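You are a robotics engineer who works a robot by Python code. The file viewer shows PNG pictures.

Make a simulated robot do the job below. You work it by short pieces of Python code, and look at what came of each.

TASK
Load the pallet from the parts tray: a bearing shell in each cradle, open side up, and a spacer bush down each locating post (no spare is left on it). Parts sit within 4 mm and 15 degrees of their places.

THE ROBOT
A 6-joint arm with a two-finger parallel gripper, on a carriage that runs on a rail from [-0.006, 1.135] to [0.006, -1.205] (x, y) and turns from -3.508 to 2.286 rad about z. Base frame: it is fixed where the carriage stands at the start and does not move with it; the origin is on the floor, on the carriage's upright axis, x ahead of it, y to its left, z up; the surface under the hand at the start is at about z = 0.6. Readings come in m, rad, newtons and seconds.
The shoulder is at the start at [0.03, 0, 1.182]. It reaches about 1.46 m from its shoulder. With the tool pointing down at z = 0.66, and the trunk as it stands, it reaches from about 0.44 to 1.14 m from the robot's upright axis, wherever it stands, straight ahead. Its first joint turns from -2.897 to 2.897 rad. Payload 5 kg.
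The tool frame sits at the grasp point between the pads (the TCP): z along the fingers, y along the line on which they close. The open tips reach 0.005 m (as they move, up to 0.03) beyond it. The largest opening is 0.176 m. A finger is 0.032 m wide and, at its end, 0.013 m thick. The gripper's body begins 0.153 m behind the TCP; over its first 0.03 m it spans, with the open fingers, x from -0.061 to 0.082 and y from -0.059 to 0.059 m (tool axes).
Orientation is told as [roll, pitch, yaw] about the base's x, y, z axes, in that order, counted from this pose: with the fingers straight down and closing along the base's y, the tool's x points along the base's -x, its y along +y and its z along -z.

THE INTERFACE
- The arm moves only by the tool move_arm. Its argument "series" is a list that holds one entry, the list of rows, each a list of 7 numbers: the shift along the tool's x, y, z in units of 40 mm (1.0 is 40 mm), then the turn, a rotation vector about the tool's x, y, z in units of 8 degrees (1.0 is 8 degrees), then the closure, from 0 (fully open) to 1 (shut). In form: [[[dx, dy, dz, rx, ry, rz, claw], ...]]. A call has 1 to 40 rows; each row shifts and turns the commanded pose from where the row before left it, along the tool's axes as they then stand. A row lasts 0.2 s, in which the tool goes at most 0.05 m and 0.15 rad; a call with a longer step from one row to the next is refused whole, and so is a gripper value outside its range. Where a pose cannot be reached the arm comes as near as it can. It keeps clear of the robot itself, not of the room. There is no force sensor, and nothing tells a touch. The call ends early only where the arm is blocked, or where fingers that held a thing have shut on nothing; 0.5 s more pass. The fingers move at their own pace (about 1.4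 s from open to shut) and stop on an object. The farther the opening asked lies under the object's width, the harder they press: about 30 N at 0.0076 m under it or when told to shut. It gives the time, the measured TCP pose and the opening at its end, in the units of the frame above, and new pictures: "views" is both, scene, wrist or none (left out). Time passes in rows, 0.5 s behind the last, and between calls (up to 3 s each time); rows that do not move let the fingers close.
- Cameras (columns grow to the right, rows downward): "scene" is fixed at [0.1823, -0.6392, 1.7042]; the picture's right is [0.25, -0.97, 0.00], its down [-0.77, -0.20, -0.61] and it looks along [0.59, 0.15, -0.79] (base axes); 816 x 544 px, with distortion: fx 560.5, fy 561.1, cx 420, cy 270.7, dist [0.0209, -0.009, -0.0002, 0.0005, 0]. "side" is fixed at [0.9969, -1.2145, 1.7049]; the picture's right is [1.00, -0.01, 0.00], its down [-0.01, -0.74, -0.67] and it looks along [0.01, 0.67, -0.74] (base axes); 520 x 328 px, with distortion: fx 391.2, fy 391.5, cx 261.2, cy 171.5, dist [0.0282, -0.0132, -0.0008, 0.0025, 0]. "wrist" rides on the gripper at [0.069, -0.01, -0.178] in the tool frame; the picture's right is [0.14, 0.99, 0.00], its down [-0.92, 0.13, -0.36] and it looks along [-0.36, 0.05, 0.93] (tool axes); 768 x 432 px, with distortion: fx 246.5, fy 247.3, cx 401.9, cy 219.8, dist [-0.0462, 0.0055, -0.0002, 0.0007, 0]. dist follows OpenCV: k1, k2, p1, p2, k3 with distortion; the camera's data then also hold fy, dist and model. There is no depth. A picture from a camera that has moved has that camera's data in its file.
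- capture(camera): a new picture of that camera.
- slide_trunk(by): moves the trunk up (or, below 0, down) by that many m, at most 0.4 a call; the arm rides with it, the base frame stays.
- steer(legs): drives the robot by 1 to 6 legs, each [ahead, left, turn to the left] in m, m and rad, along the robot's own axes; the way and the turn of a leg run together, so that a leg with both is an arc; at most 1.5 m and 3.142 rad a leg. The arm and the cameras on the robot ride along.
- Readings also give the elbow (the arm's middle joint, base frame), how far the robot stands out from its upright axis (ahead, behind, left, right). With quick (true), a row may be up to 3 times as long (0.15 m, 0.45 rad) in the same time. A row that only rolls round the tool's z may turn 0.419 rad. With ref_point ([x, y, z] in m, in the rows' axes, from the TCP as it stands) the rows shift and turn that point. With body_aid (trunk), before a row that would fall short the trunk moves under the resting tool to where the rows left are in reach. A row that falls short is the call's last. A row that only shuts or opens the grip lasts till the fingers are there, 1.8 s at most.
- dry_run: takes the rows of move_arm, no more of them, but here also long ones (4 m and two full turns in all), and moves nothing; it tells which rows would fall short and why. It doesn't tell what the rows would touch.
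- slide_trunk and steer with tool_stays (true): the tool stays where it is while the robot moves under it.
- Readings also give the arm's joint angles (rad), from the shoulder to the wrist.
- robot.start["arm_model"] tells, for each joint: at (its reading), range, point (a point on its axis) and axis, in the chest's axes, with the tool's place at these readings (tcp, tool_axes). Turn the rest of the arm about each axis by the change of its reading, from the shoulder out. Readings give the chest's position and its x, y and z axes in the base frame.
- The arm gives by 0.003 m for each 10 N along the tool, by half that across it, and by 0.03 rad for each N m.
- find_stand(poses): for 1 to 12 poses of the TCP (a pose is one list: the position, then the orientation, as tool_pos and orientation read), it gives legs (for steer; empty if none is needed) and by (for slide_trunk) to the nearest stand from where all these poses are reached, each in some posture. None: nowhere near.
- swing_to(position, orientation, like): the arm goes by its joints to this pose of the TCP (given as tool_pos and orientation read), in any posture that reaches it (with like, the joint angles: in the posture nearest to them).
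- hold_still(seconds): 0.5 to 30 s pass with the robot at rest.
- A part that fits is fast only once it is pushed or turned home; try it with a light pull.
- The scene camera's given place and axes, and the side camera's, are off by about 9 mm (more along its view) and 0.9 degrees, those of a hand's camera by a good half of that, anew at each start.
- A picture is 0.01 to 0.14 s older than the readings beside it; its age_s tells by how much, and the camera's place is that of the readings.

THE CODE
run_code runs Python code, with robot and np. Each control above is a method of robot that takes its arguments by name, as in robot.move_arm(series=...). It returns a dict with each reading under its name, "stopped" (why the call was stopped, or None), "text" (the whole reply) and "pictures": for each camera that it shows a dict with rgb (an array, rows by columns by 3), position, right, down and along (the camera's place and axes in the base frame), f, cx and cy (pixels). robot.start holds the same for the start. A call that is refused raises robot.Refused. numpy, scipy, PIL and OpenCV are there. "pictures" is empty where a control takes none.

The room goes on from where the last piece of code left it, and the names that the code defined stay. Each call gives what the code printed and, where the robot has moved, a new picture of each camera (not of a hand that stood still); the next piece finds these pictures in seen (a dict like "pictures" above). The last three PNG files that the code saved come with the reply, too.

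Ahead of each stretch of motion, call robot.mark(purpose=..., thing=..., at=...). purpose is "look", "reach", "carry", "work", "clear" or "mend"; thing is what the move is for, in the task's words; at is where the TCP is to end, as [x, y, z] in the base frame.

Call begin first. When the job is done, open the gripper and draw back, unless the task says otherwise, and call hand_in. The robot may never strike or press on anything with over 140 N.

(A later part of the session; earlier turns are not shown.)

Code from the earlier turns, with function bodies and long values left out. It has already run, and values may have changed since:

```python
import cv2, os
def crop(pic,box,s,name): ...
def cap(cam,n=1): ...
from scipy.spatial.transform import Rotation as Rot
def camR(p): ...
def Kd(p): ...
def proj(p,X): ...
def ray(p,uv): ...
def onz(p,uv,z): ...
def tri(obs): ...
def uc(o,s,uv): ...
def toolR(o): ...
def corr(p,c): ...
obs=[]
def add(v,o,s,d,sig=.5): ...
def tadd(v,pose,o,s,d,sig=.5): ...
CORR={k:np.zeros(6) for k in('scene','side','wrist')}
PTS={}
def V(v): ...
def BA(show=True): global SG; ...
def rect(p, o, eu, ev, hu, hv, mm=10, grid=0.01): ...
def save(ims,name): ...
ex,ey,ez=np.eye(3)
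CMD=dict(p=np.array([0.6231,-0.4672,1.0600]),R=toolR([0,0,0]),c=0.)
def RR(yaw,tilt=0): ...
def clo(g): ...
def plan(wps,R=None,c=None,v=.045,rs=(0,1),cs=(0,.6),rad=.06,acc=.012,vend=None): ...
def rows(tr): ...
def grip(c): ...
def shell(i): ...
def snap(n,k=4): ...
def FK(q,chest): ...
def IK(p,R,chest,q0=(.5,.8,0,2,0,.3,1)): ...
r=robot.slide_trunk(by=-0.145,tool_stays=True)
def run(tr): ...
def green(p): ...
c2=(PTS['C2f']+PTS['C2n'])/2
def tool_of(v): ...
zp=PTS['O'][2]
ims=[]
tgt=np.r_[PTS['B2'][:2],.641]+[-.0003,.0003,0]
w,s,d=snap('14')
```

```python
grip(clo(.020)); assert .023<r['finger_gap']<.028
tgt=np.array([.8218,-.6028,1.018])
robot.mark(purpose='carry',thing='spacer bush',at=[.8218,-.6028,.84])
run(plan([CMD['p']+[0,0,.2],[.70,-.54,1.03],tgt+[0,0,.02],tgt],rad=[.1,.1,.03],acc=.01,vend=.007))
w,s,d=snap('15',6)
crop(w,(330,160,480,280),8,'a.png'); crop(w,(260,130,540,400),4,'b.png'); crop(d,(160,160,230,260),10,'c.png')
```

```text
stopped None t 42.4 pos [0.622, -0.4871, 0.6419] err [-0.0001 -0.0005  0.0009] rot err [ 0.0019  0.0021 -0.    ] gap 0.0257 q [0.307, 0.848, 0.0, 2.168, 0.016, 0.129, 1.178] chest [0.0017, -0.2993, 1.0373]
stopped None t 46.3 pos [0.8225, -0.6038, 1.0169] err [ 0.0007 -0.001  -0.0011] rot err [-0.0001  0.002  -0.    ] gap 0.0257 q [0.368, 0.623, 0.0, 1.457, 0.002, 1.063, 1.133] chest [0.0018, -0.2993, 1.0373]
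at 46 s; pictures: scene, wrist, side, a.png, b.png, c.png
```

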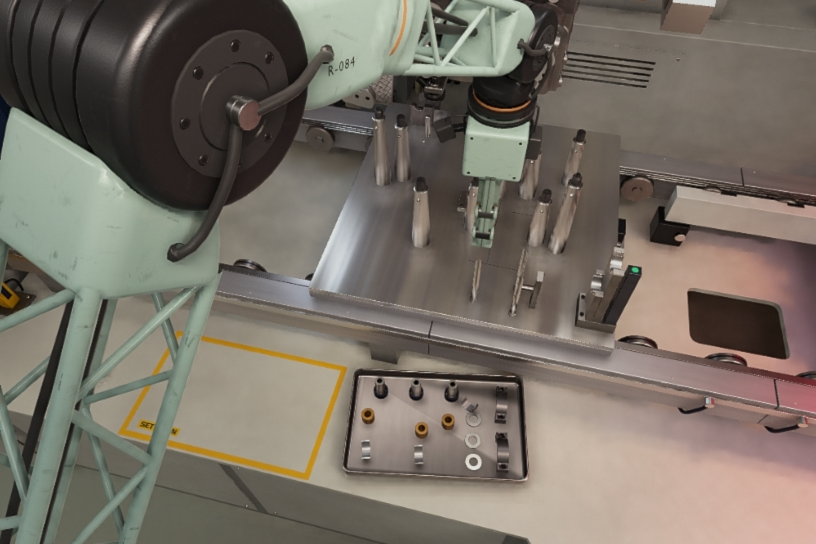

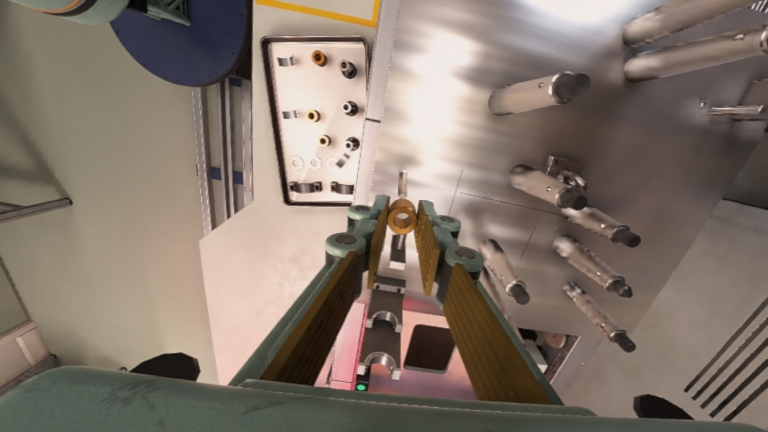

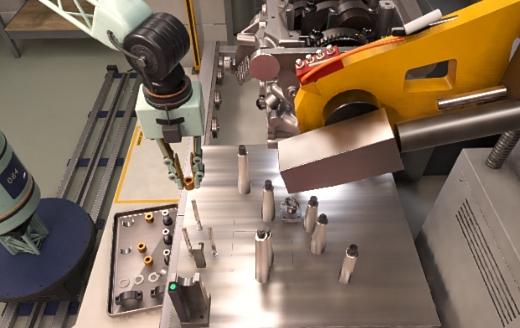

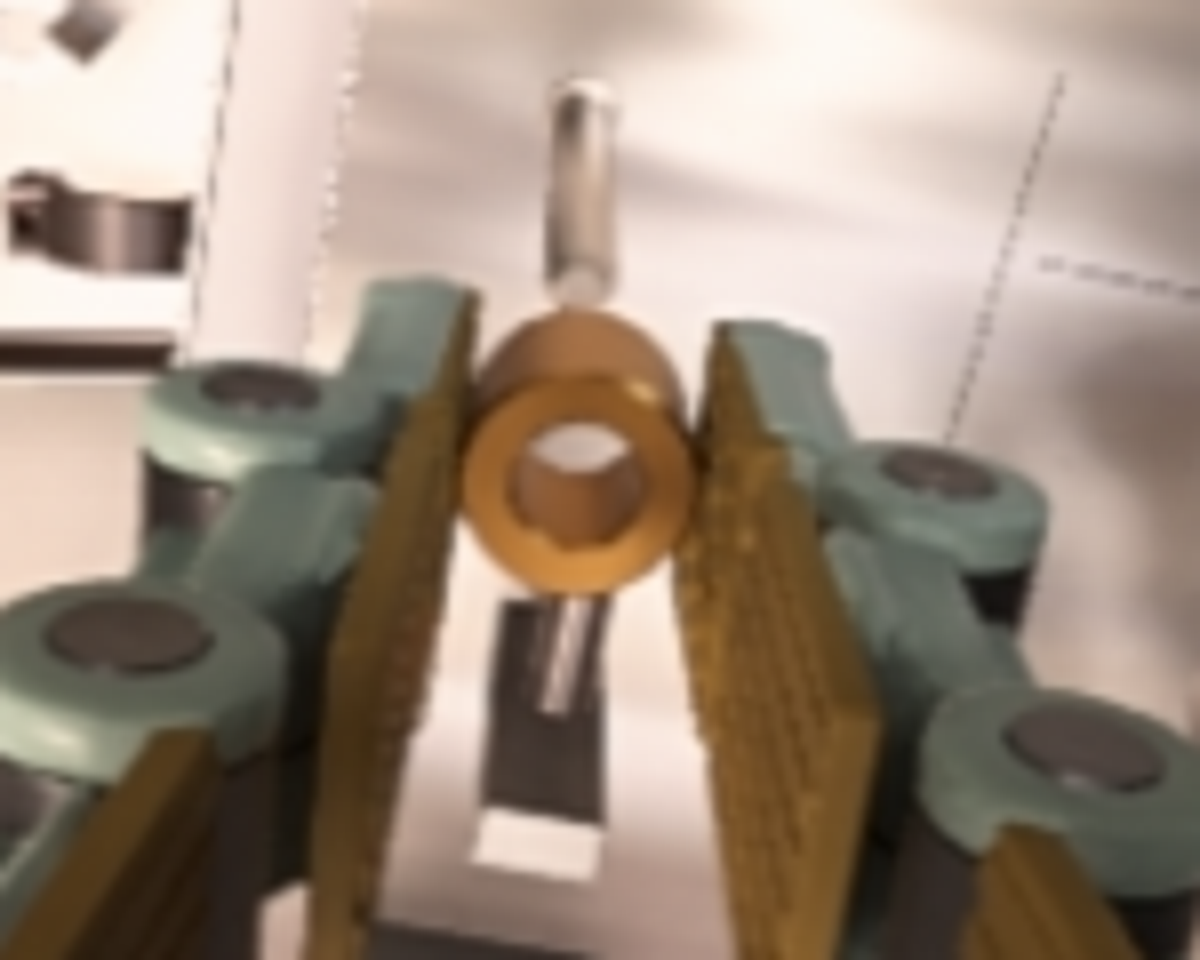

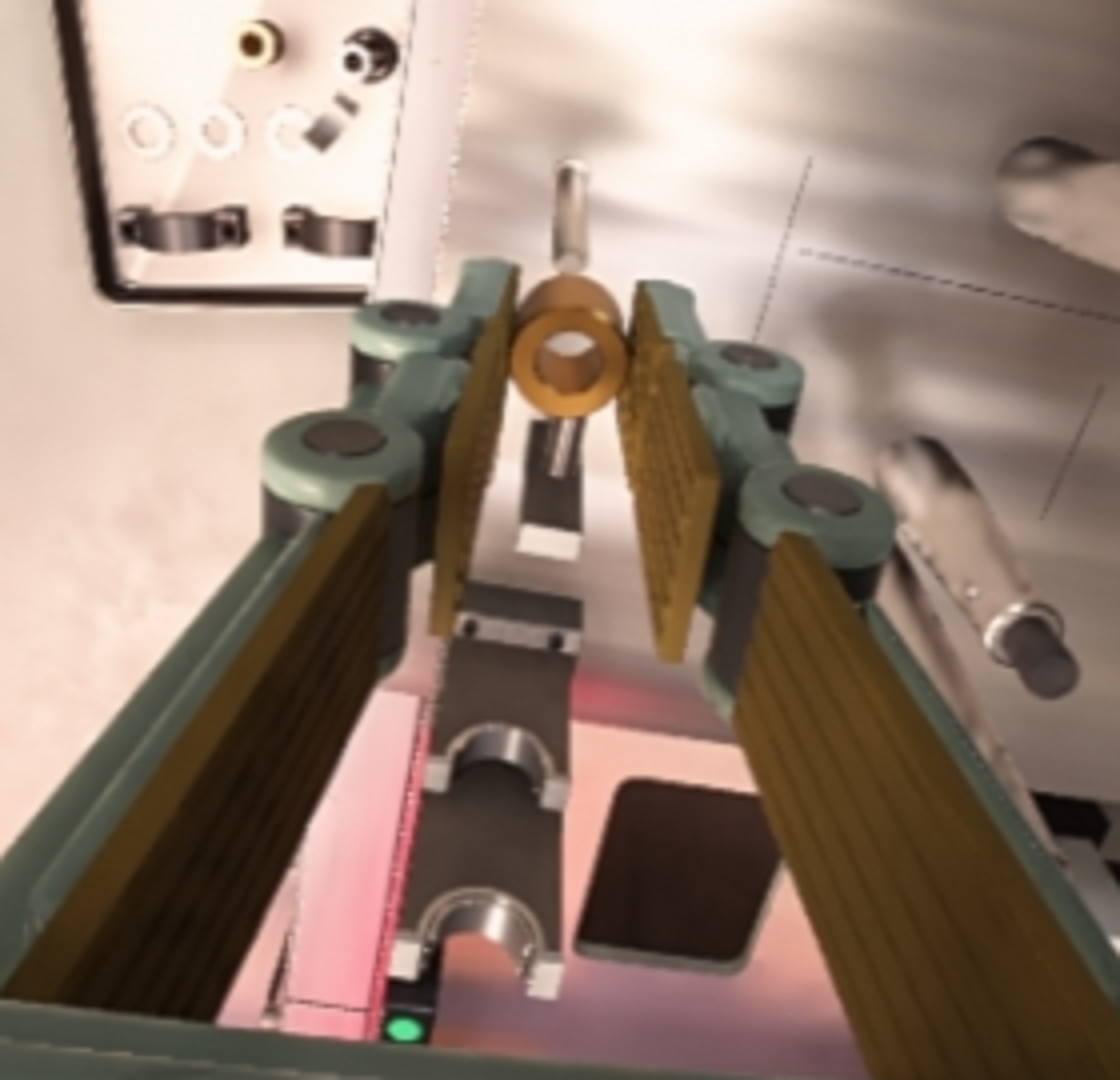

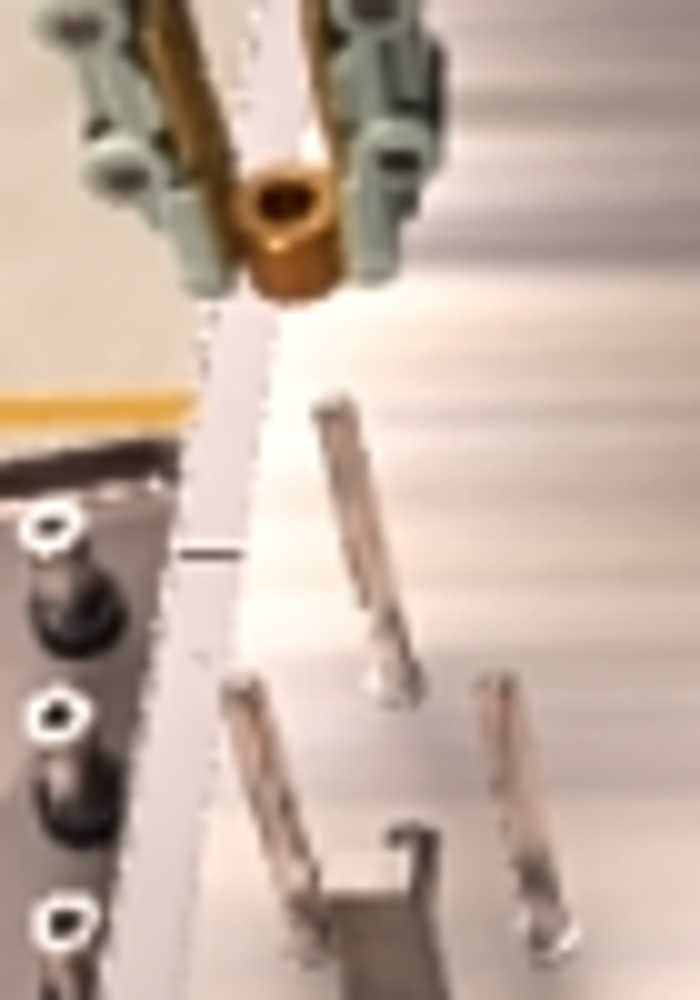

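```python
obs.append(('W15','G',green(w),.2))
add('W15',(330,160),8,dict(P1=(581,289),blk=(538,845)),.3)
add('W15',(260,130),4,dict(B4=(254,44),S3=(353,62),W3=(149,130),W2=(219,130),K1=(470,627),K2=(556,641),C2n=(405,959),C2f=(545,979)),.4)
add('D',(160,160),10,dict(P1=(333,405),P2=(240,682),P3=(495,678)),.4)
BA(False)
for k in ['P1','P2','P3']: print(k,PTS[k],SG[2][k])
tp,tR=tool_of('W15'); print(tp-CMD['p'],Rot.from_matrix(tR@CMD['R'].T).as_rotvec())
bt=uc((330,160),8,(579,485))
print('bush top',onz(V('W15'),bt,tp[2]-.017),tri([(V('W15'),bt),(V('D'),uc((160,160),10,(283,201)))]))
print('post foot',onz(V('W15'),uc((330,160),8,(586,108)),.797))
def ring(p,c,rad,im,o,s,col):
    t=np.linspace(0,2*np.pi,24,endpoint=False); uv=(proj(p,np.array(c)+rad*np.c_[np.cos(t),np.sin(t),0*t])+.5-o)*s
    for q in uv: cv2.circle(im,(int(q[0]),int(q[1])),1,col,-1)
im=cv2.resize(w['rgb'][160:245,370:435],None,fx=14,fy=14,interpolation=cv2.INTER_CUBIC); o=np.array([370,160])
b=onz(V('W15'),bt,tp[2]-.017)
for c,ra in[(b,.013),(b,.007),(b-ez*.024,.013),(b-ez*.024,.007),(np.r_[b[:2],PTS['P1'][2]],.003),(np.r_[b[:2],.797],.0073)]: ring(V('W15'),c,ra,im,o,14,(0,120,255))
save(im,'a.png')
```

```text
P1 [ 0.822  -0.604   0.9232] [0.0004 0.0005 0.0021]
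P2 [ 0.8072 -0.6816  0.9172] [0.0003 0.0005 0.0024]
P3 [ 0.8687 -0.6818  0.9164] [0.0004 0.0005 0.0023]
[ 0.0001 -0.0013 -0.0006] [0.0014 0.0016 0.0002]
bush top [ 0.8219 -0.604   1.0004] (array([ 0.8215, -0.6036,  1.0016]), [array([-0.3,  0. ]), array([ 0.1, -0. ])])
post foot [ 0.8225 -0.6018  0.797 ]
at 46 s; pictures: a.png
```

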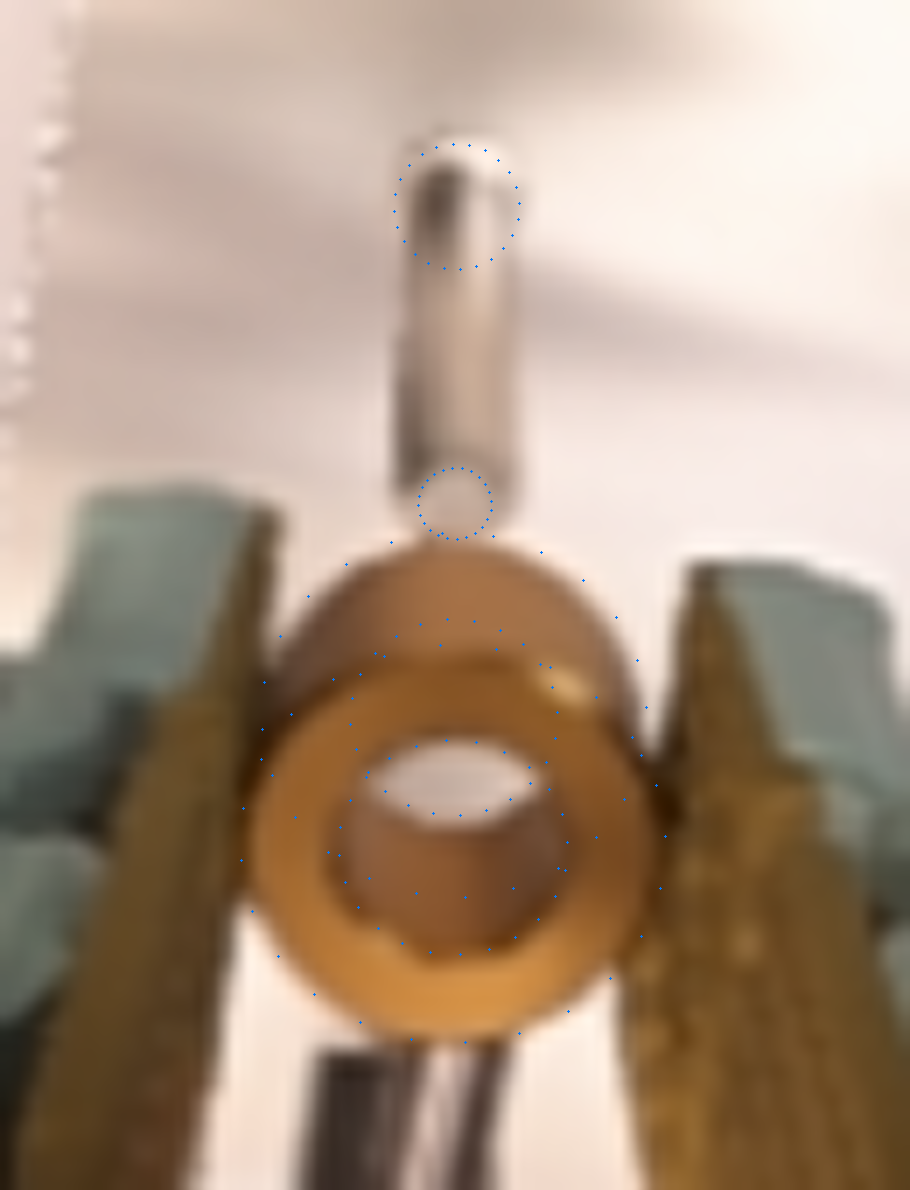

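```python
def slide(xy,ztip,zend):
    # quick to the tip, slow over it, then down the post
    z=CMD['p'][2]; p0=CMD['p'].copy(); zt=ztip+.039; out=[]; i=0
    while z>zend+1e-6:
        i+=1
        st=min(.007*i,.022,.006+.45*max(abs(z-.005-zt+.003)-.006,0),max(.45*(z-zend),.003)); z=max(zend,z-st)
        u=min(1,(p0[2]-z)/max(p0[2]-zt-.012,.01))
        out.append((np.r_[p0[:2]+(np.array(xy)-p0[:2])*u,z],CMD['R'],CMD['c']))
    return out
xy=CMD['p'][:2]+[.0003,0]
tr=slide(xy,PTS['P1'][2],.846); print([round(t[0][2],3) for t in tr])
k=next(i for i,t in enumerate(tr) if t[0][2]<.946)+1
robot.mark(purpose='carry',thing='spacer bush',at=[*xy.tolist(),.837])
run(tr[:k]); assert abs(r['tool_pos'][2]-CMD['p'][2])<.003
def bushshift(w0,w1):
    a=w0['rgb'][222:236,388:416].astype(np.float32); m=cv2.matchTemplate(w1['rgb'][212:246,378:426].astype(np.float32),a,cv2.TM_CCOEFF_NORMED); return np.array(cv2.minMaxLoc(m)[3])-10,m.max()
w1,_,d1=snap('16',2); sh=bushshift(w,w1); print(sh); crop(w1,(330,160,480,280),5,'b.png'); assert np.abs(sh[0]).max()<=1
run(tr[k:])
w,s,d=snap('17',4)
crop(w,(330,160,480,320),7,'a.png'); crop(d,(160,160,230,260),10,'c.png')
```

```text
[np.float64(1.011), np.float64(0.997), np.float64(0.979), np.float64(0.969), np.float64(0.963), np.float64(0.957), np.float64(0.95), np.float64(0.941), np.float64(0.927), np.float64(0.907), np.float64(0.885), np.float64(0.868), np.float64(0.858), np.float64(0.853), np.float64(0.85), np.float64(0.847), np.float64(0.846)]
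stopped None t 48.4 pos [0.8229, -0.6033, 0.9408] err [ 0.0008 -0.0005 -0.0002] rot err [ 0.0019  0.0021 -0.    ] gap 0.0257 q [0.368, 0.679, 0.0, 1.529, 0.002, 0.937, 1.133] chest [0.0017, -0.2993, 1.0373]
(array([0, 1]), np.float32(0.8271142))
stopped None t 50.4 pos [0.8235, -0.6038, 0.8467] err [ 0.0014 -0.001   0.0007] rot err [ 0.0019  0.0021 -0.    ] gap 0.0257 q [0.368, 0.763, 0.0, 1.587, 0.003, 0.796, 1.133] chest [0.0017, -0.2993, 1.0373]
at 50 s; pictures: scene, wrist, side, b.png, a.png, c.png
```

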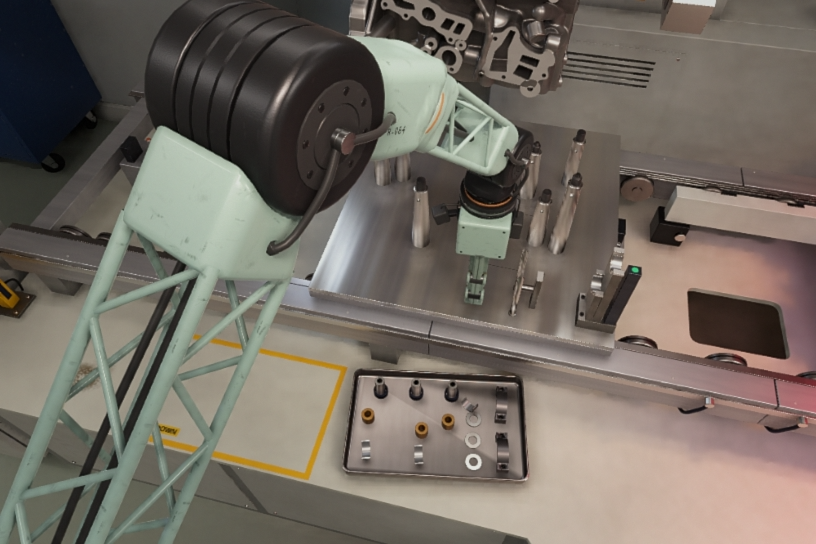

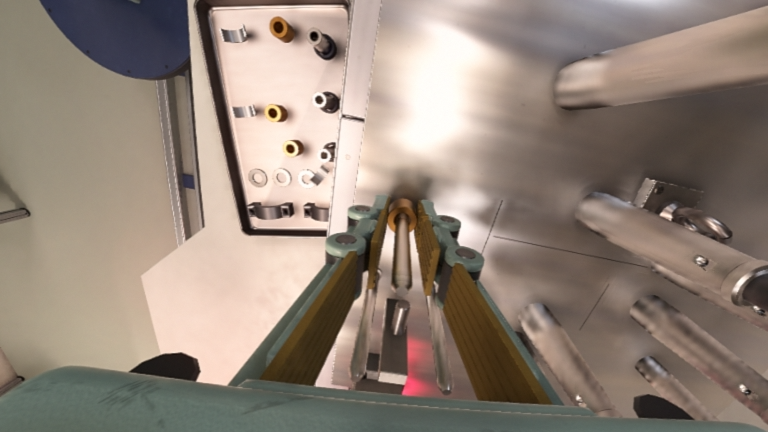

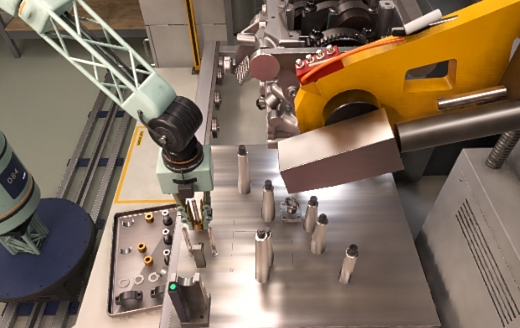

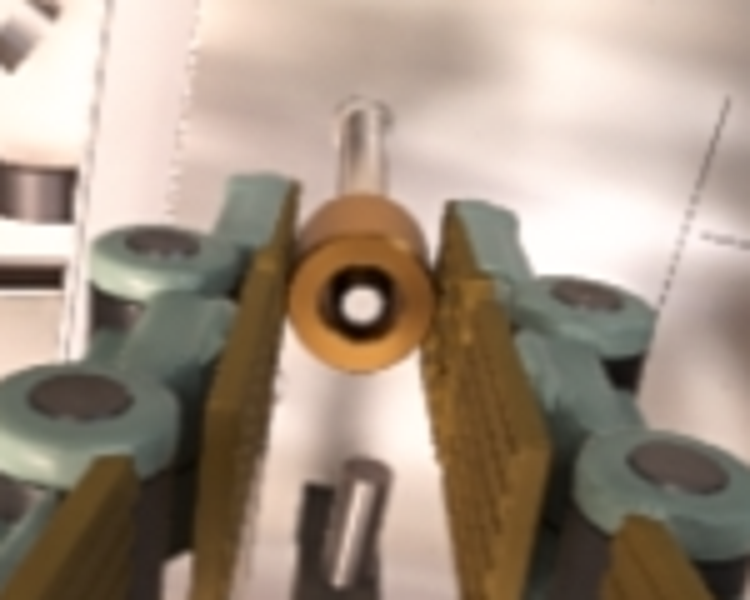

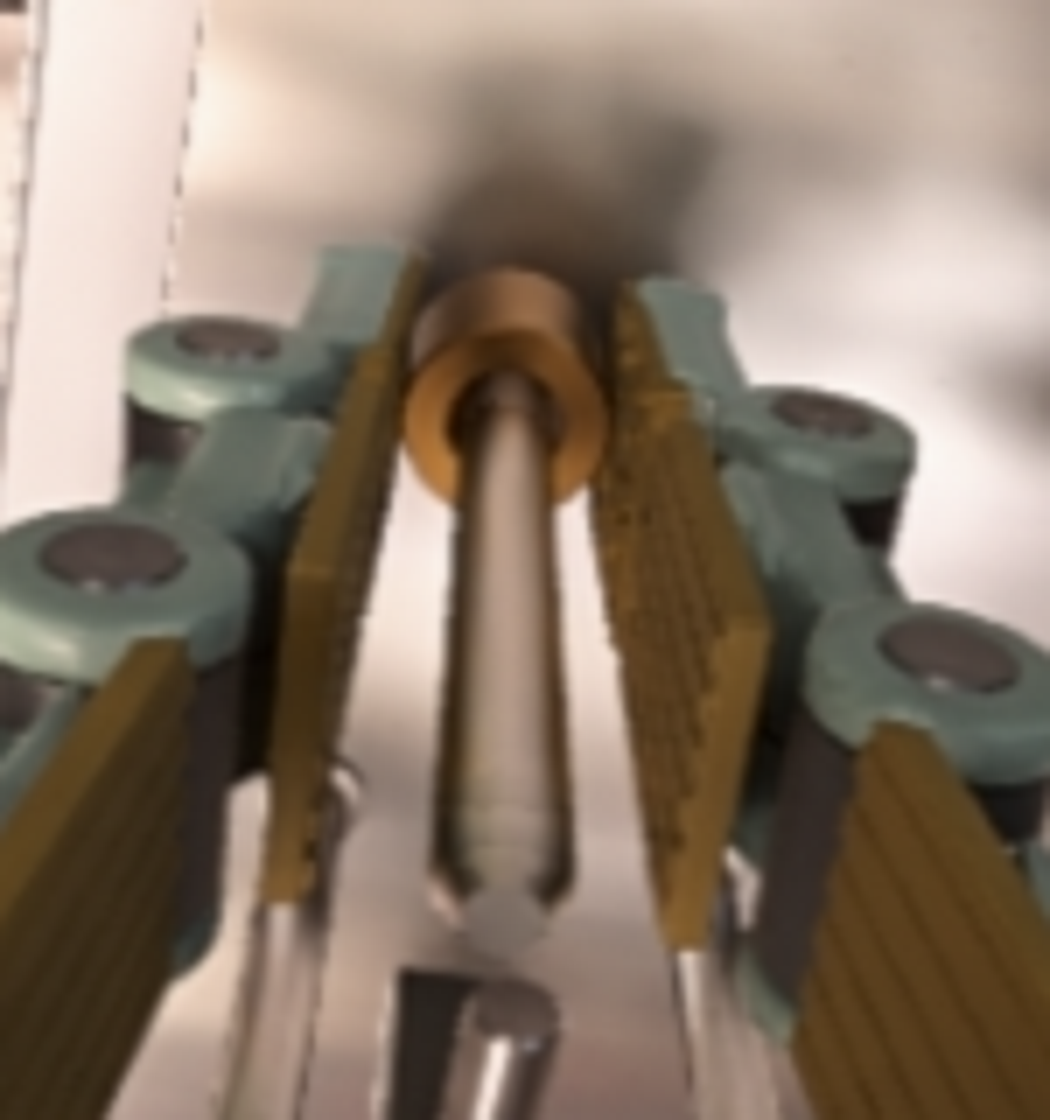

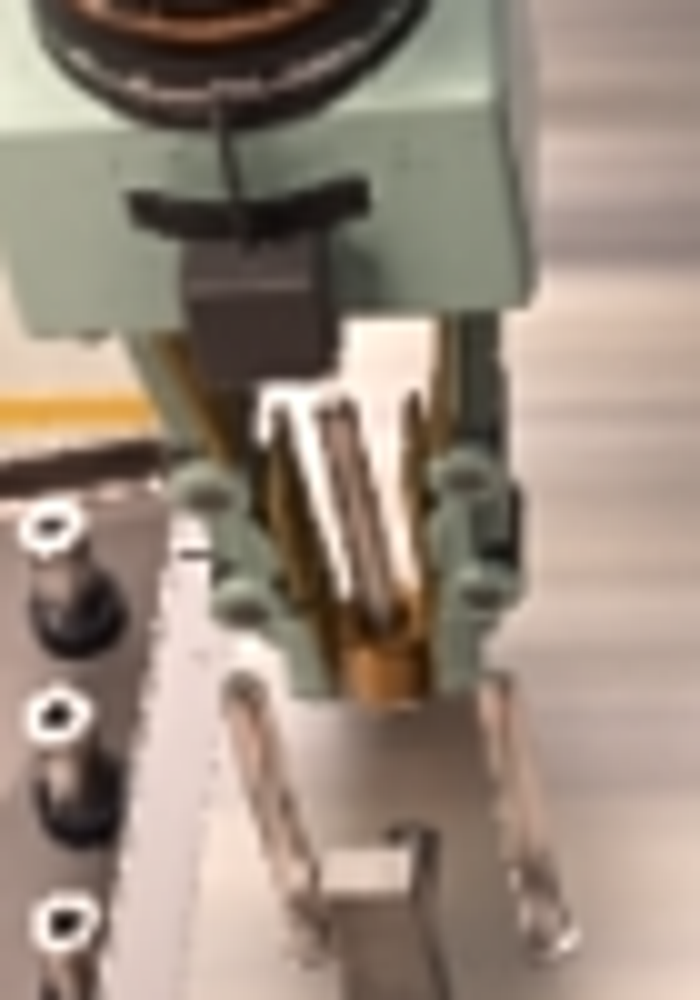

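```python
tgt=np.r_[CMD['p'][:2],.837]
run(plan([tgt],acc=.004,vend=.003))
w0,_,_=snap('18',2); crop(w0,(360,180,450,260),8,'b.png')
robot.mark(purpose='clear',thing='spacer bush',at=[*tgt[:2].tolist(),.98])
grip(clo(.040))
w,s,d=snap('19',4)
save([cv2.resize(q['rgb'][180:260,360:450],None,fx=8,fy=8,interpolation=cv2.INTER_CUBIC) for q in(w0,w)],'b.png'); crop(d,(160,160,230,260),10,'c.png')
```

```text
stopped None t 51.3 pos [0.8221, -0.6025, 0.8412] err [0.     0.0003 0.0042] rot err [ 0.0019  0.0021 -0.    ] gap 0.0257 q [0.367, 0.77, 0.0, 1.588, 0.002, 0.787, 1.133] chest [0.0015, -0.2992, 1.0374]
stopped None t 52.1 pos [0.822, -0.6029, 0.8374] err [-0.0001 -0.0001  0.0004] rot err [ 0.0019  0.0021 -0.    ] gap 0.0405 q [0.367, 0.773, 0.0, 1.59, 0.003, 0.784, 1.133] chest [0.0017, -0.2993, 1.0373]
at 52 s; pictures: scene, wrist, side, b.png, c.png
```

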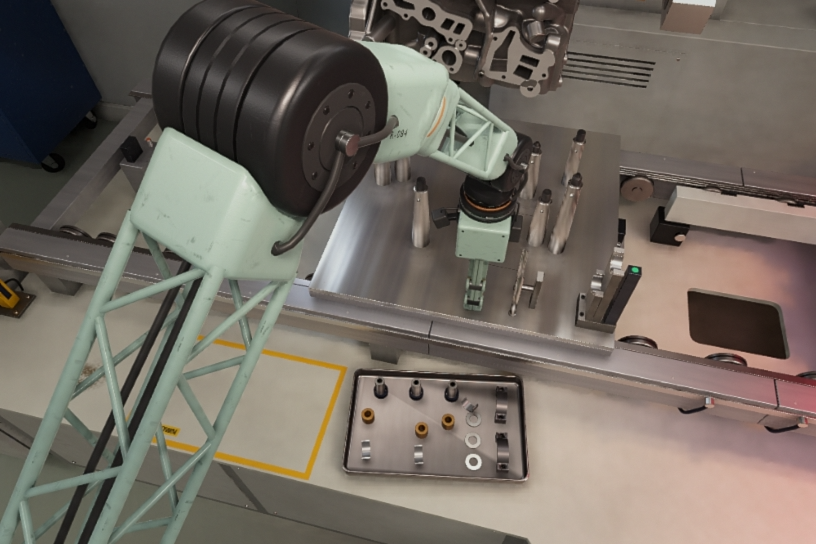

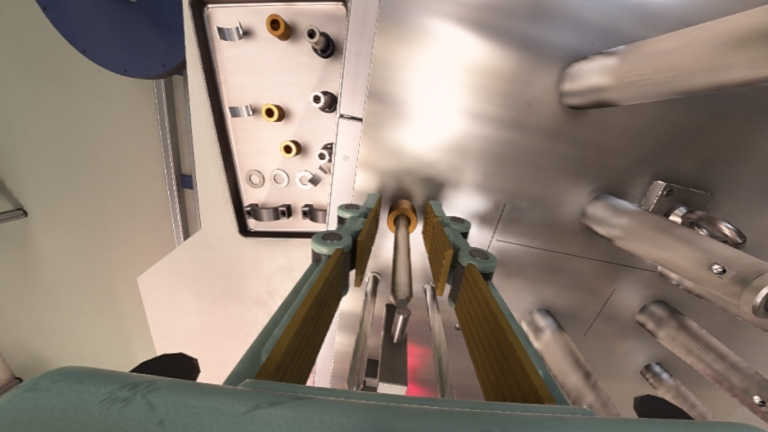

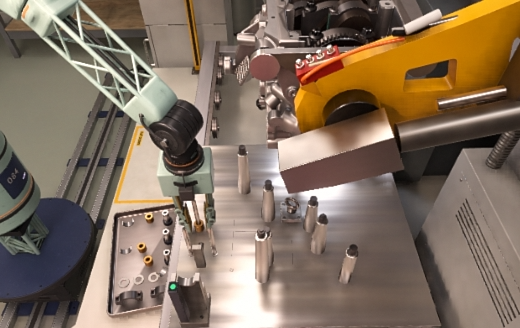

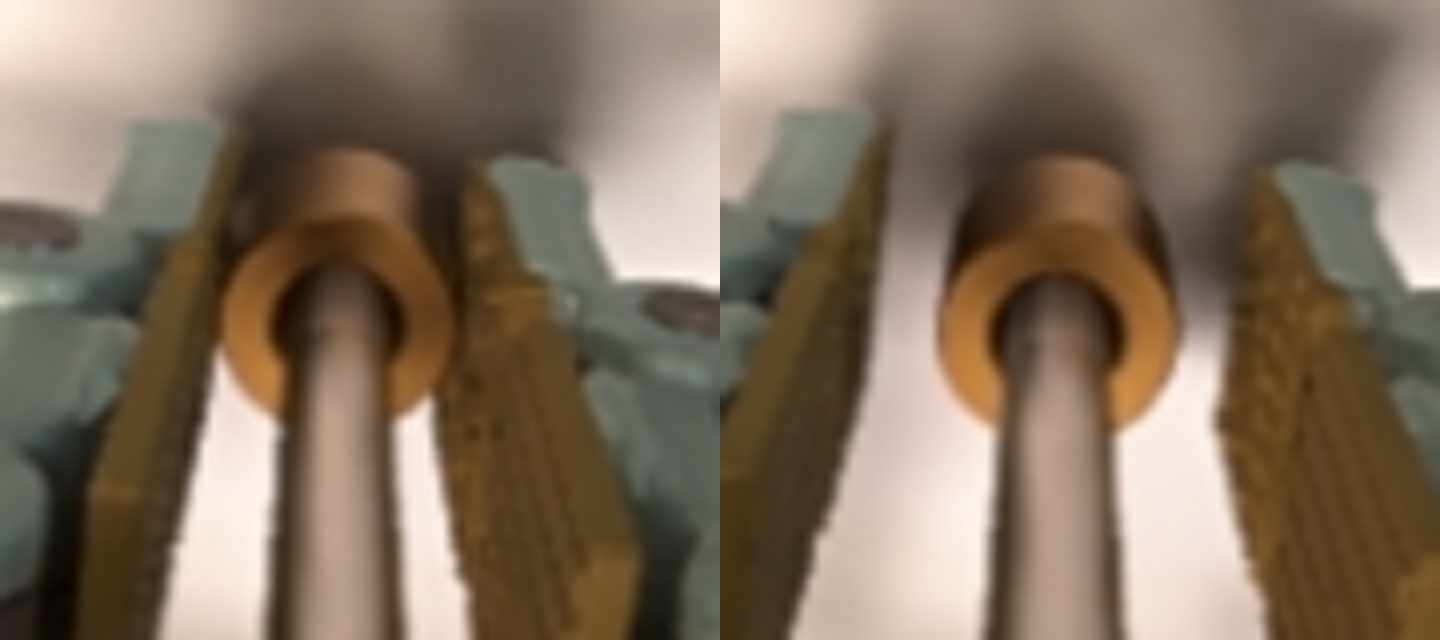

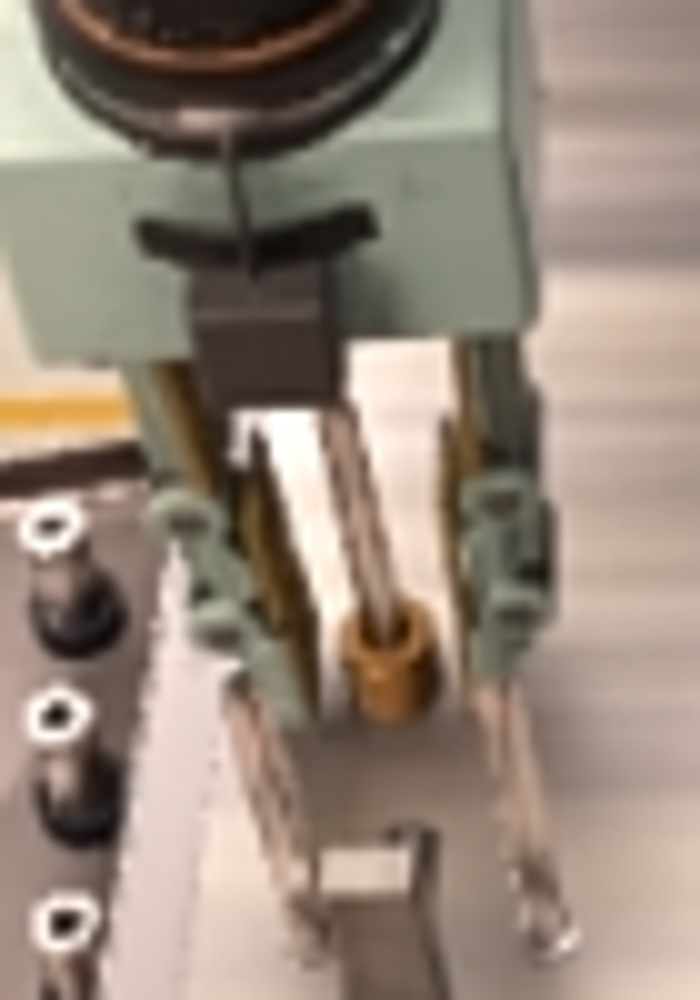

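```python
tgt=np.r_[PTS['B4'][:2],.641]+[-.0003,.0005,0]
tr=plan([np.r_[CMD['p'][:2],1.0],[.65,-.597,.99],tgt+[0,0,.09],tgt],RR(-14),clo(.0405),rad=[.035,.085,.04],rs=(.22,.85),vend=.005)
k=next(i for i,t in enumerate(tr) if t[0][2]>.96)+1
print([np.round(t[0],3).tolist() for t in tr[:k+3]])
robot.mark(purpose='reach',thing='spacer bush',at=tgt.tolist())
run(tr)
w,s,d=snap('20')
crop(w,(330,160,480,280),8,'a.png')
ims=[]
for p,k in[(V('S'),'P1'),(corr(s,CORR['scene']),'P1'),(V('D'),'P1'),(corr(d,CORR['side']),'P1')]:
    o=np.r_[PTS[k][:2],.81]; dv=o-p['position']; u=np.cross(dv,ez); u/=np.linalg.norm(u); ims.append(rect(p,o,u,ez,.02,.04,8))
save(ims,'b.png')
save([rect(V('W16'),np.r_[PTS['P1'][:2],.801],ex,ey,.015,.015,14,.005),rect(V('W7'),np.r_[PTS['P2'][:2],.801],ex,ey,.015,.015,14,.005),rect(V('W7'),np.r_[PTS['P3'][:2],.801],ex,ey,.015,.015,14,.005)],'c.png')
```

```text
[[0.822, -0.603, 0.843], [0.822, -0.603, 0.861], [0.822, -0.603, 0.891], [0.822, -0.603, 0.932], [0.821, -0.603, 0.976], [0.789, -0.602, 0.998], [0.746, -0.6, 0.996], [0.704, -0.599, 0.99]]
stopped None t 56.6 pos [0.6389, -0.5959, 0.6409] err [ 0.0003  0.0012 -0.0001] rot err [ 0.0041  0.     -0.0007] gap 0.0402 q [0.456, 0.873, 0.0, 2.04, 0.014, 0.23, -0.223] chest [0.0018, -0.2993, 1.0373]
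at 57 s; pictures: scene, wrist, side, a.png, b.png, c.png
```

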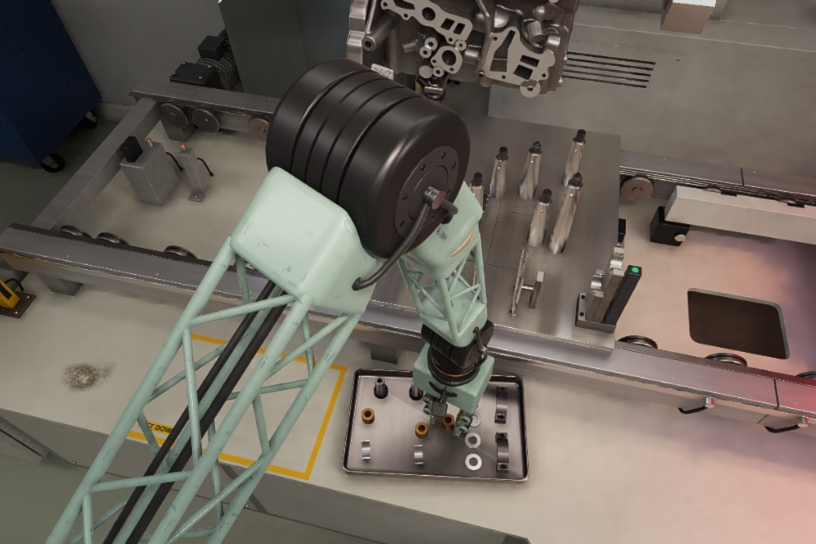

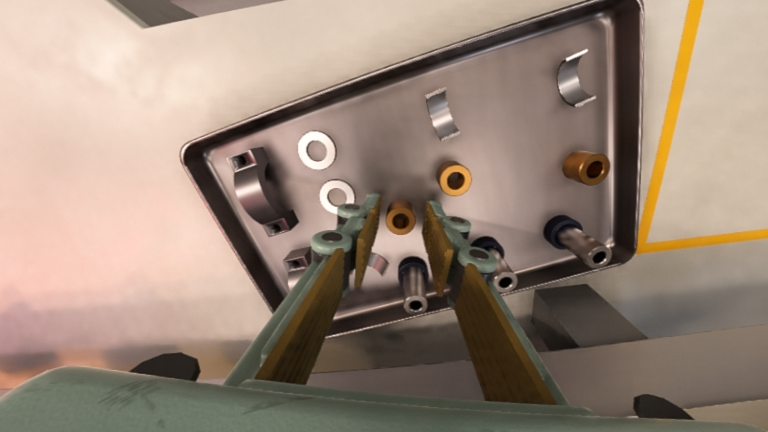

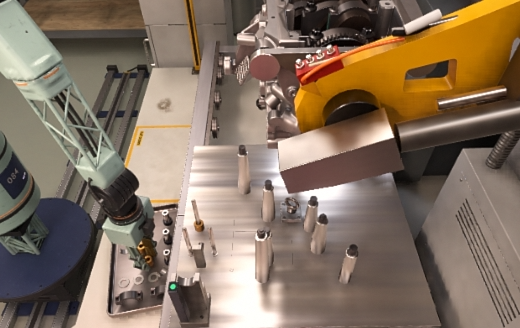

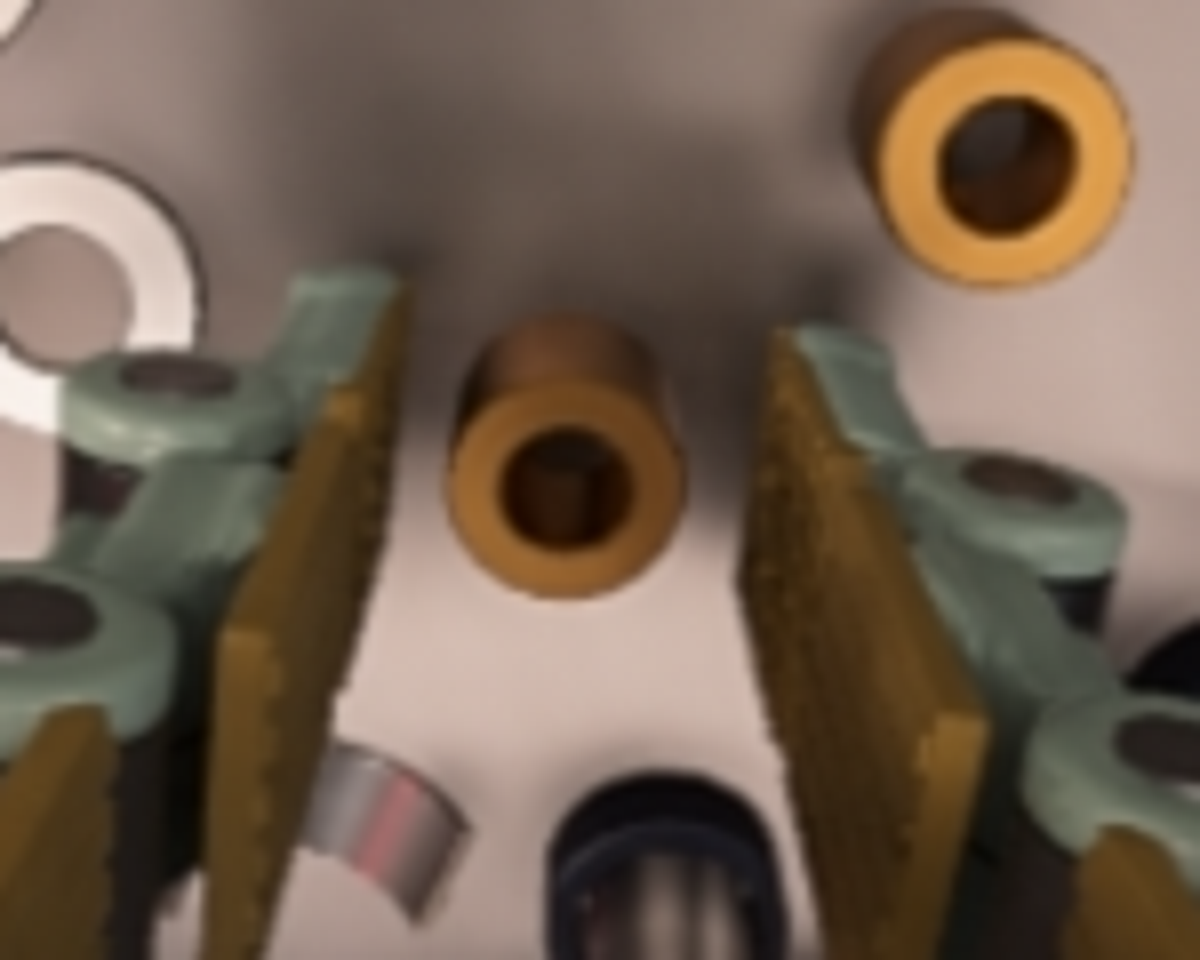

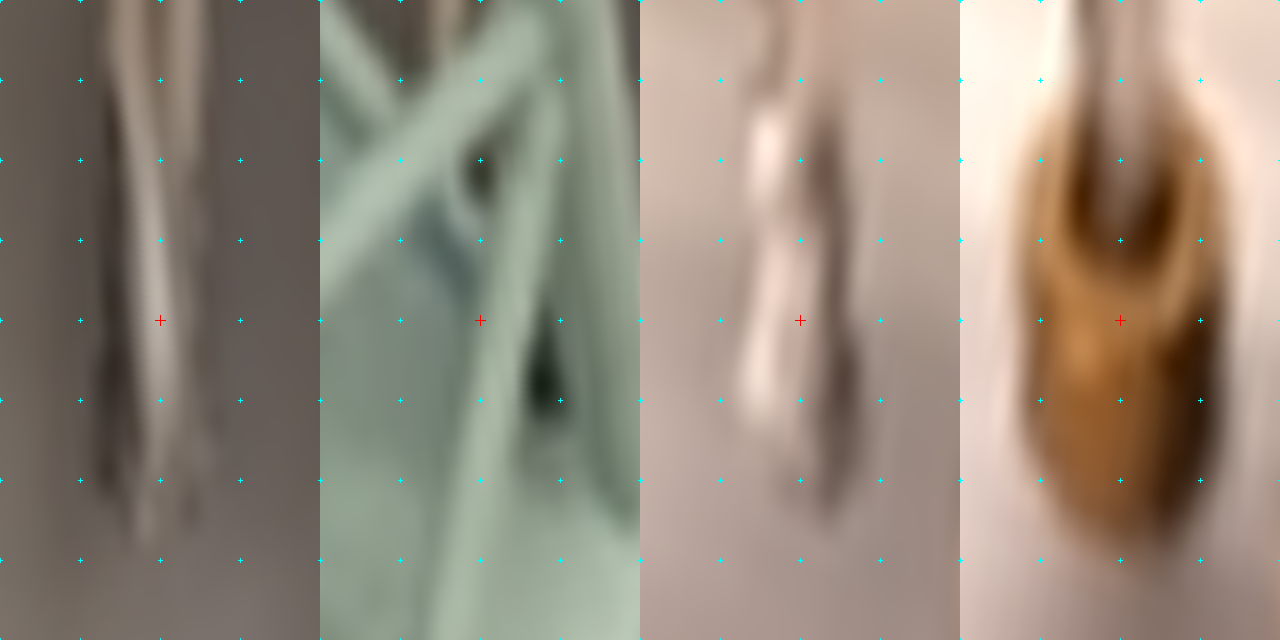

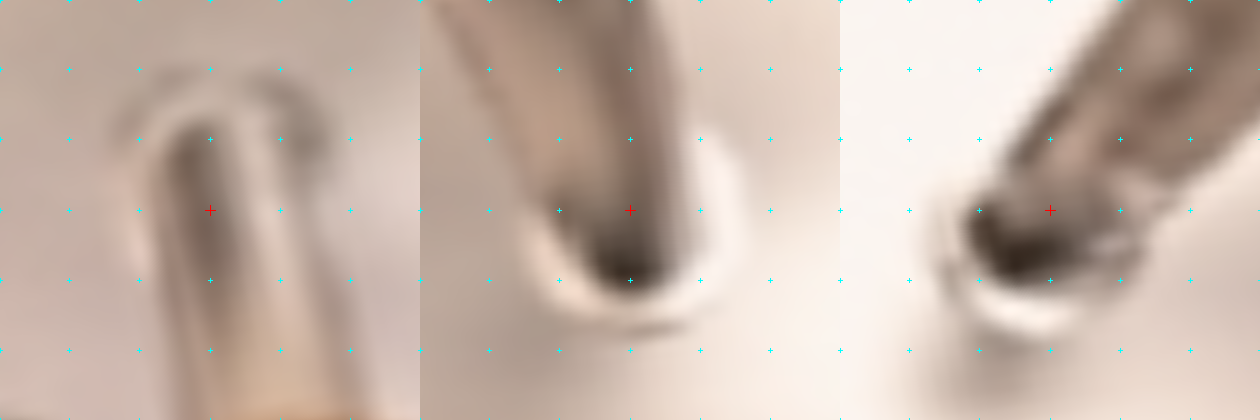

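```python
g=CMD['p']+CMD['R']@np.array([0,-.001,0])
run([(g,CMD['R'],clo(.033)),(g,CMD['R'],clo(.020))]); assert .023<r['finger_gap']<.028
tgt=np.r_[PTS['P2'][:2]+[0,.0008],1.013]
robot.mark(purpose='carry',thing='spacer bush',at=[*tgt[:2].tolist(),.841])
run(plan([CMD['p']+[0,0,.2],[.69,-.63,1.02],tgt+[0,0,.02],tgt],rad=[.1,.1,.03],acc=.01,vend=.007))
w,s,d=snap('21',6)
crop(w,(330,160,480,280),8,'a.png'); crop(w,(220,60,540,300),4,'b.png'); crop(s,(480,190,580,330),8,'c.png')
```

```text
stopped None t 58.1 pos [0.6389, -0.5975, 0.6404] err [ 0.0005  0.0005 -0.0006] rot err [ 0.0056  0.0017 -0.0007] gap 0.026 q [0.457, 0.874, 0.0, 2.039, 0.016, 0.232, -0.229] chest [0.0017, -0.2993, 1.0373]
stopped None t 61.9 pos [0.807, -0.681, 1.0135] err [-0.0002 -0.0002  0.0005] rot err [ 0.0041  0.     -0.0007] gap 0.026 q [0.459, 0.651, 0.0, 1.412, 0.003, 1.08, -0.216] chest [0.0017, -0.2993, 1.0374]
at 62 s; pictures: scene, wrist, side, a.png, b.png, c.png
```

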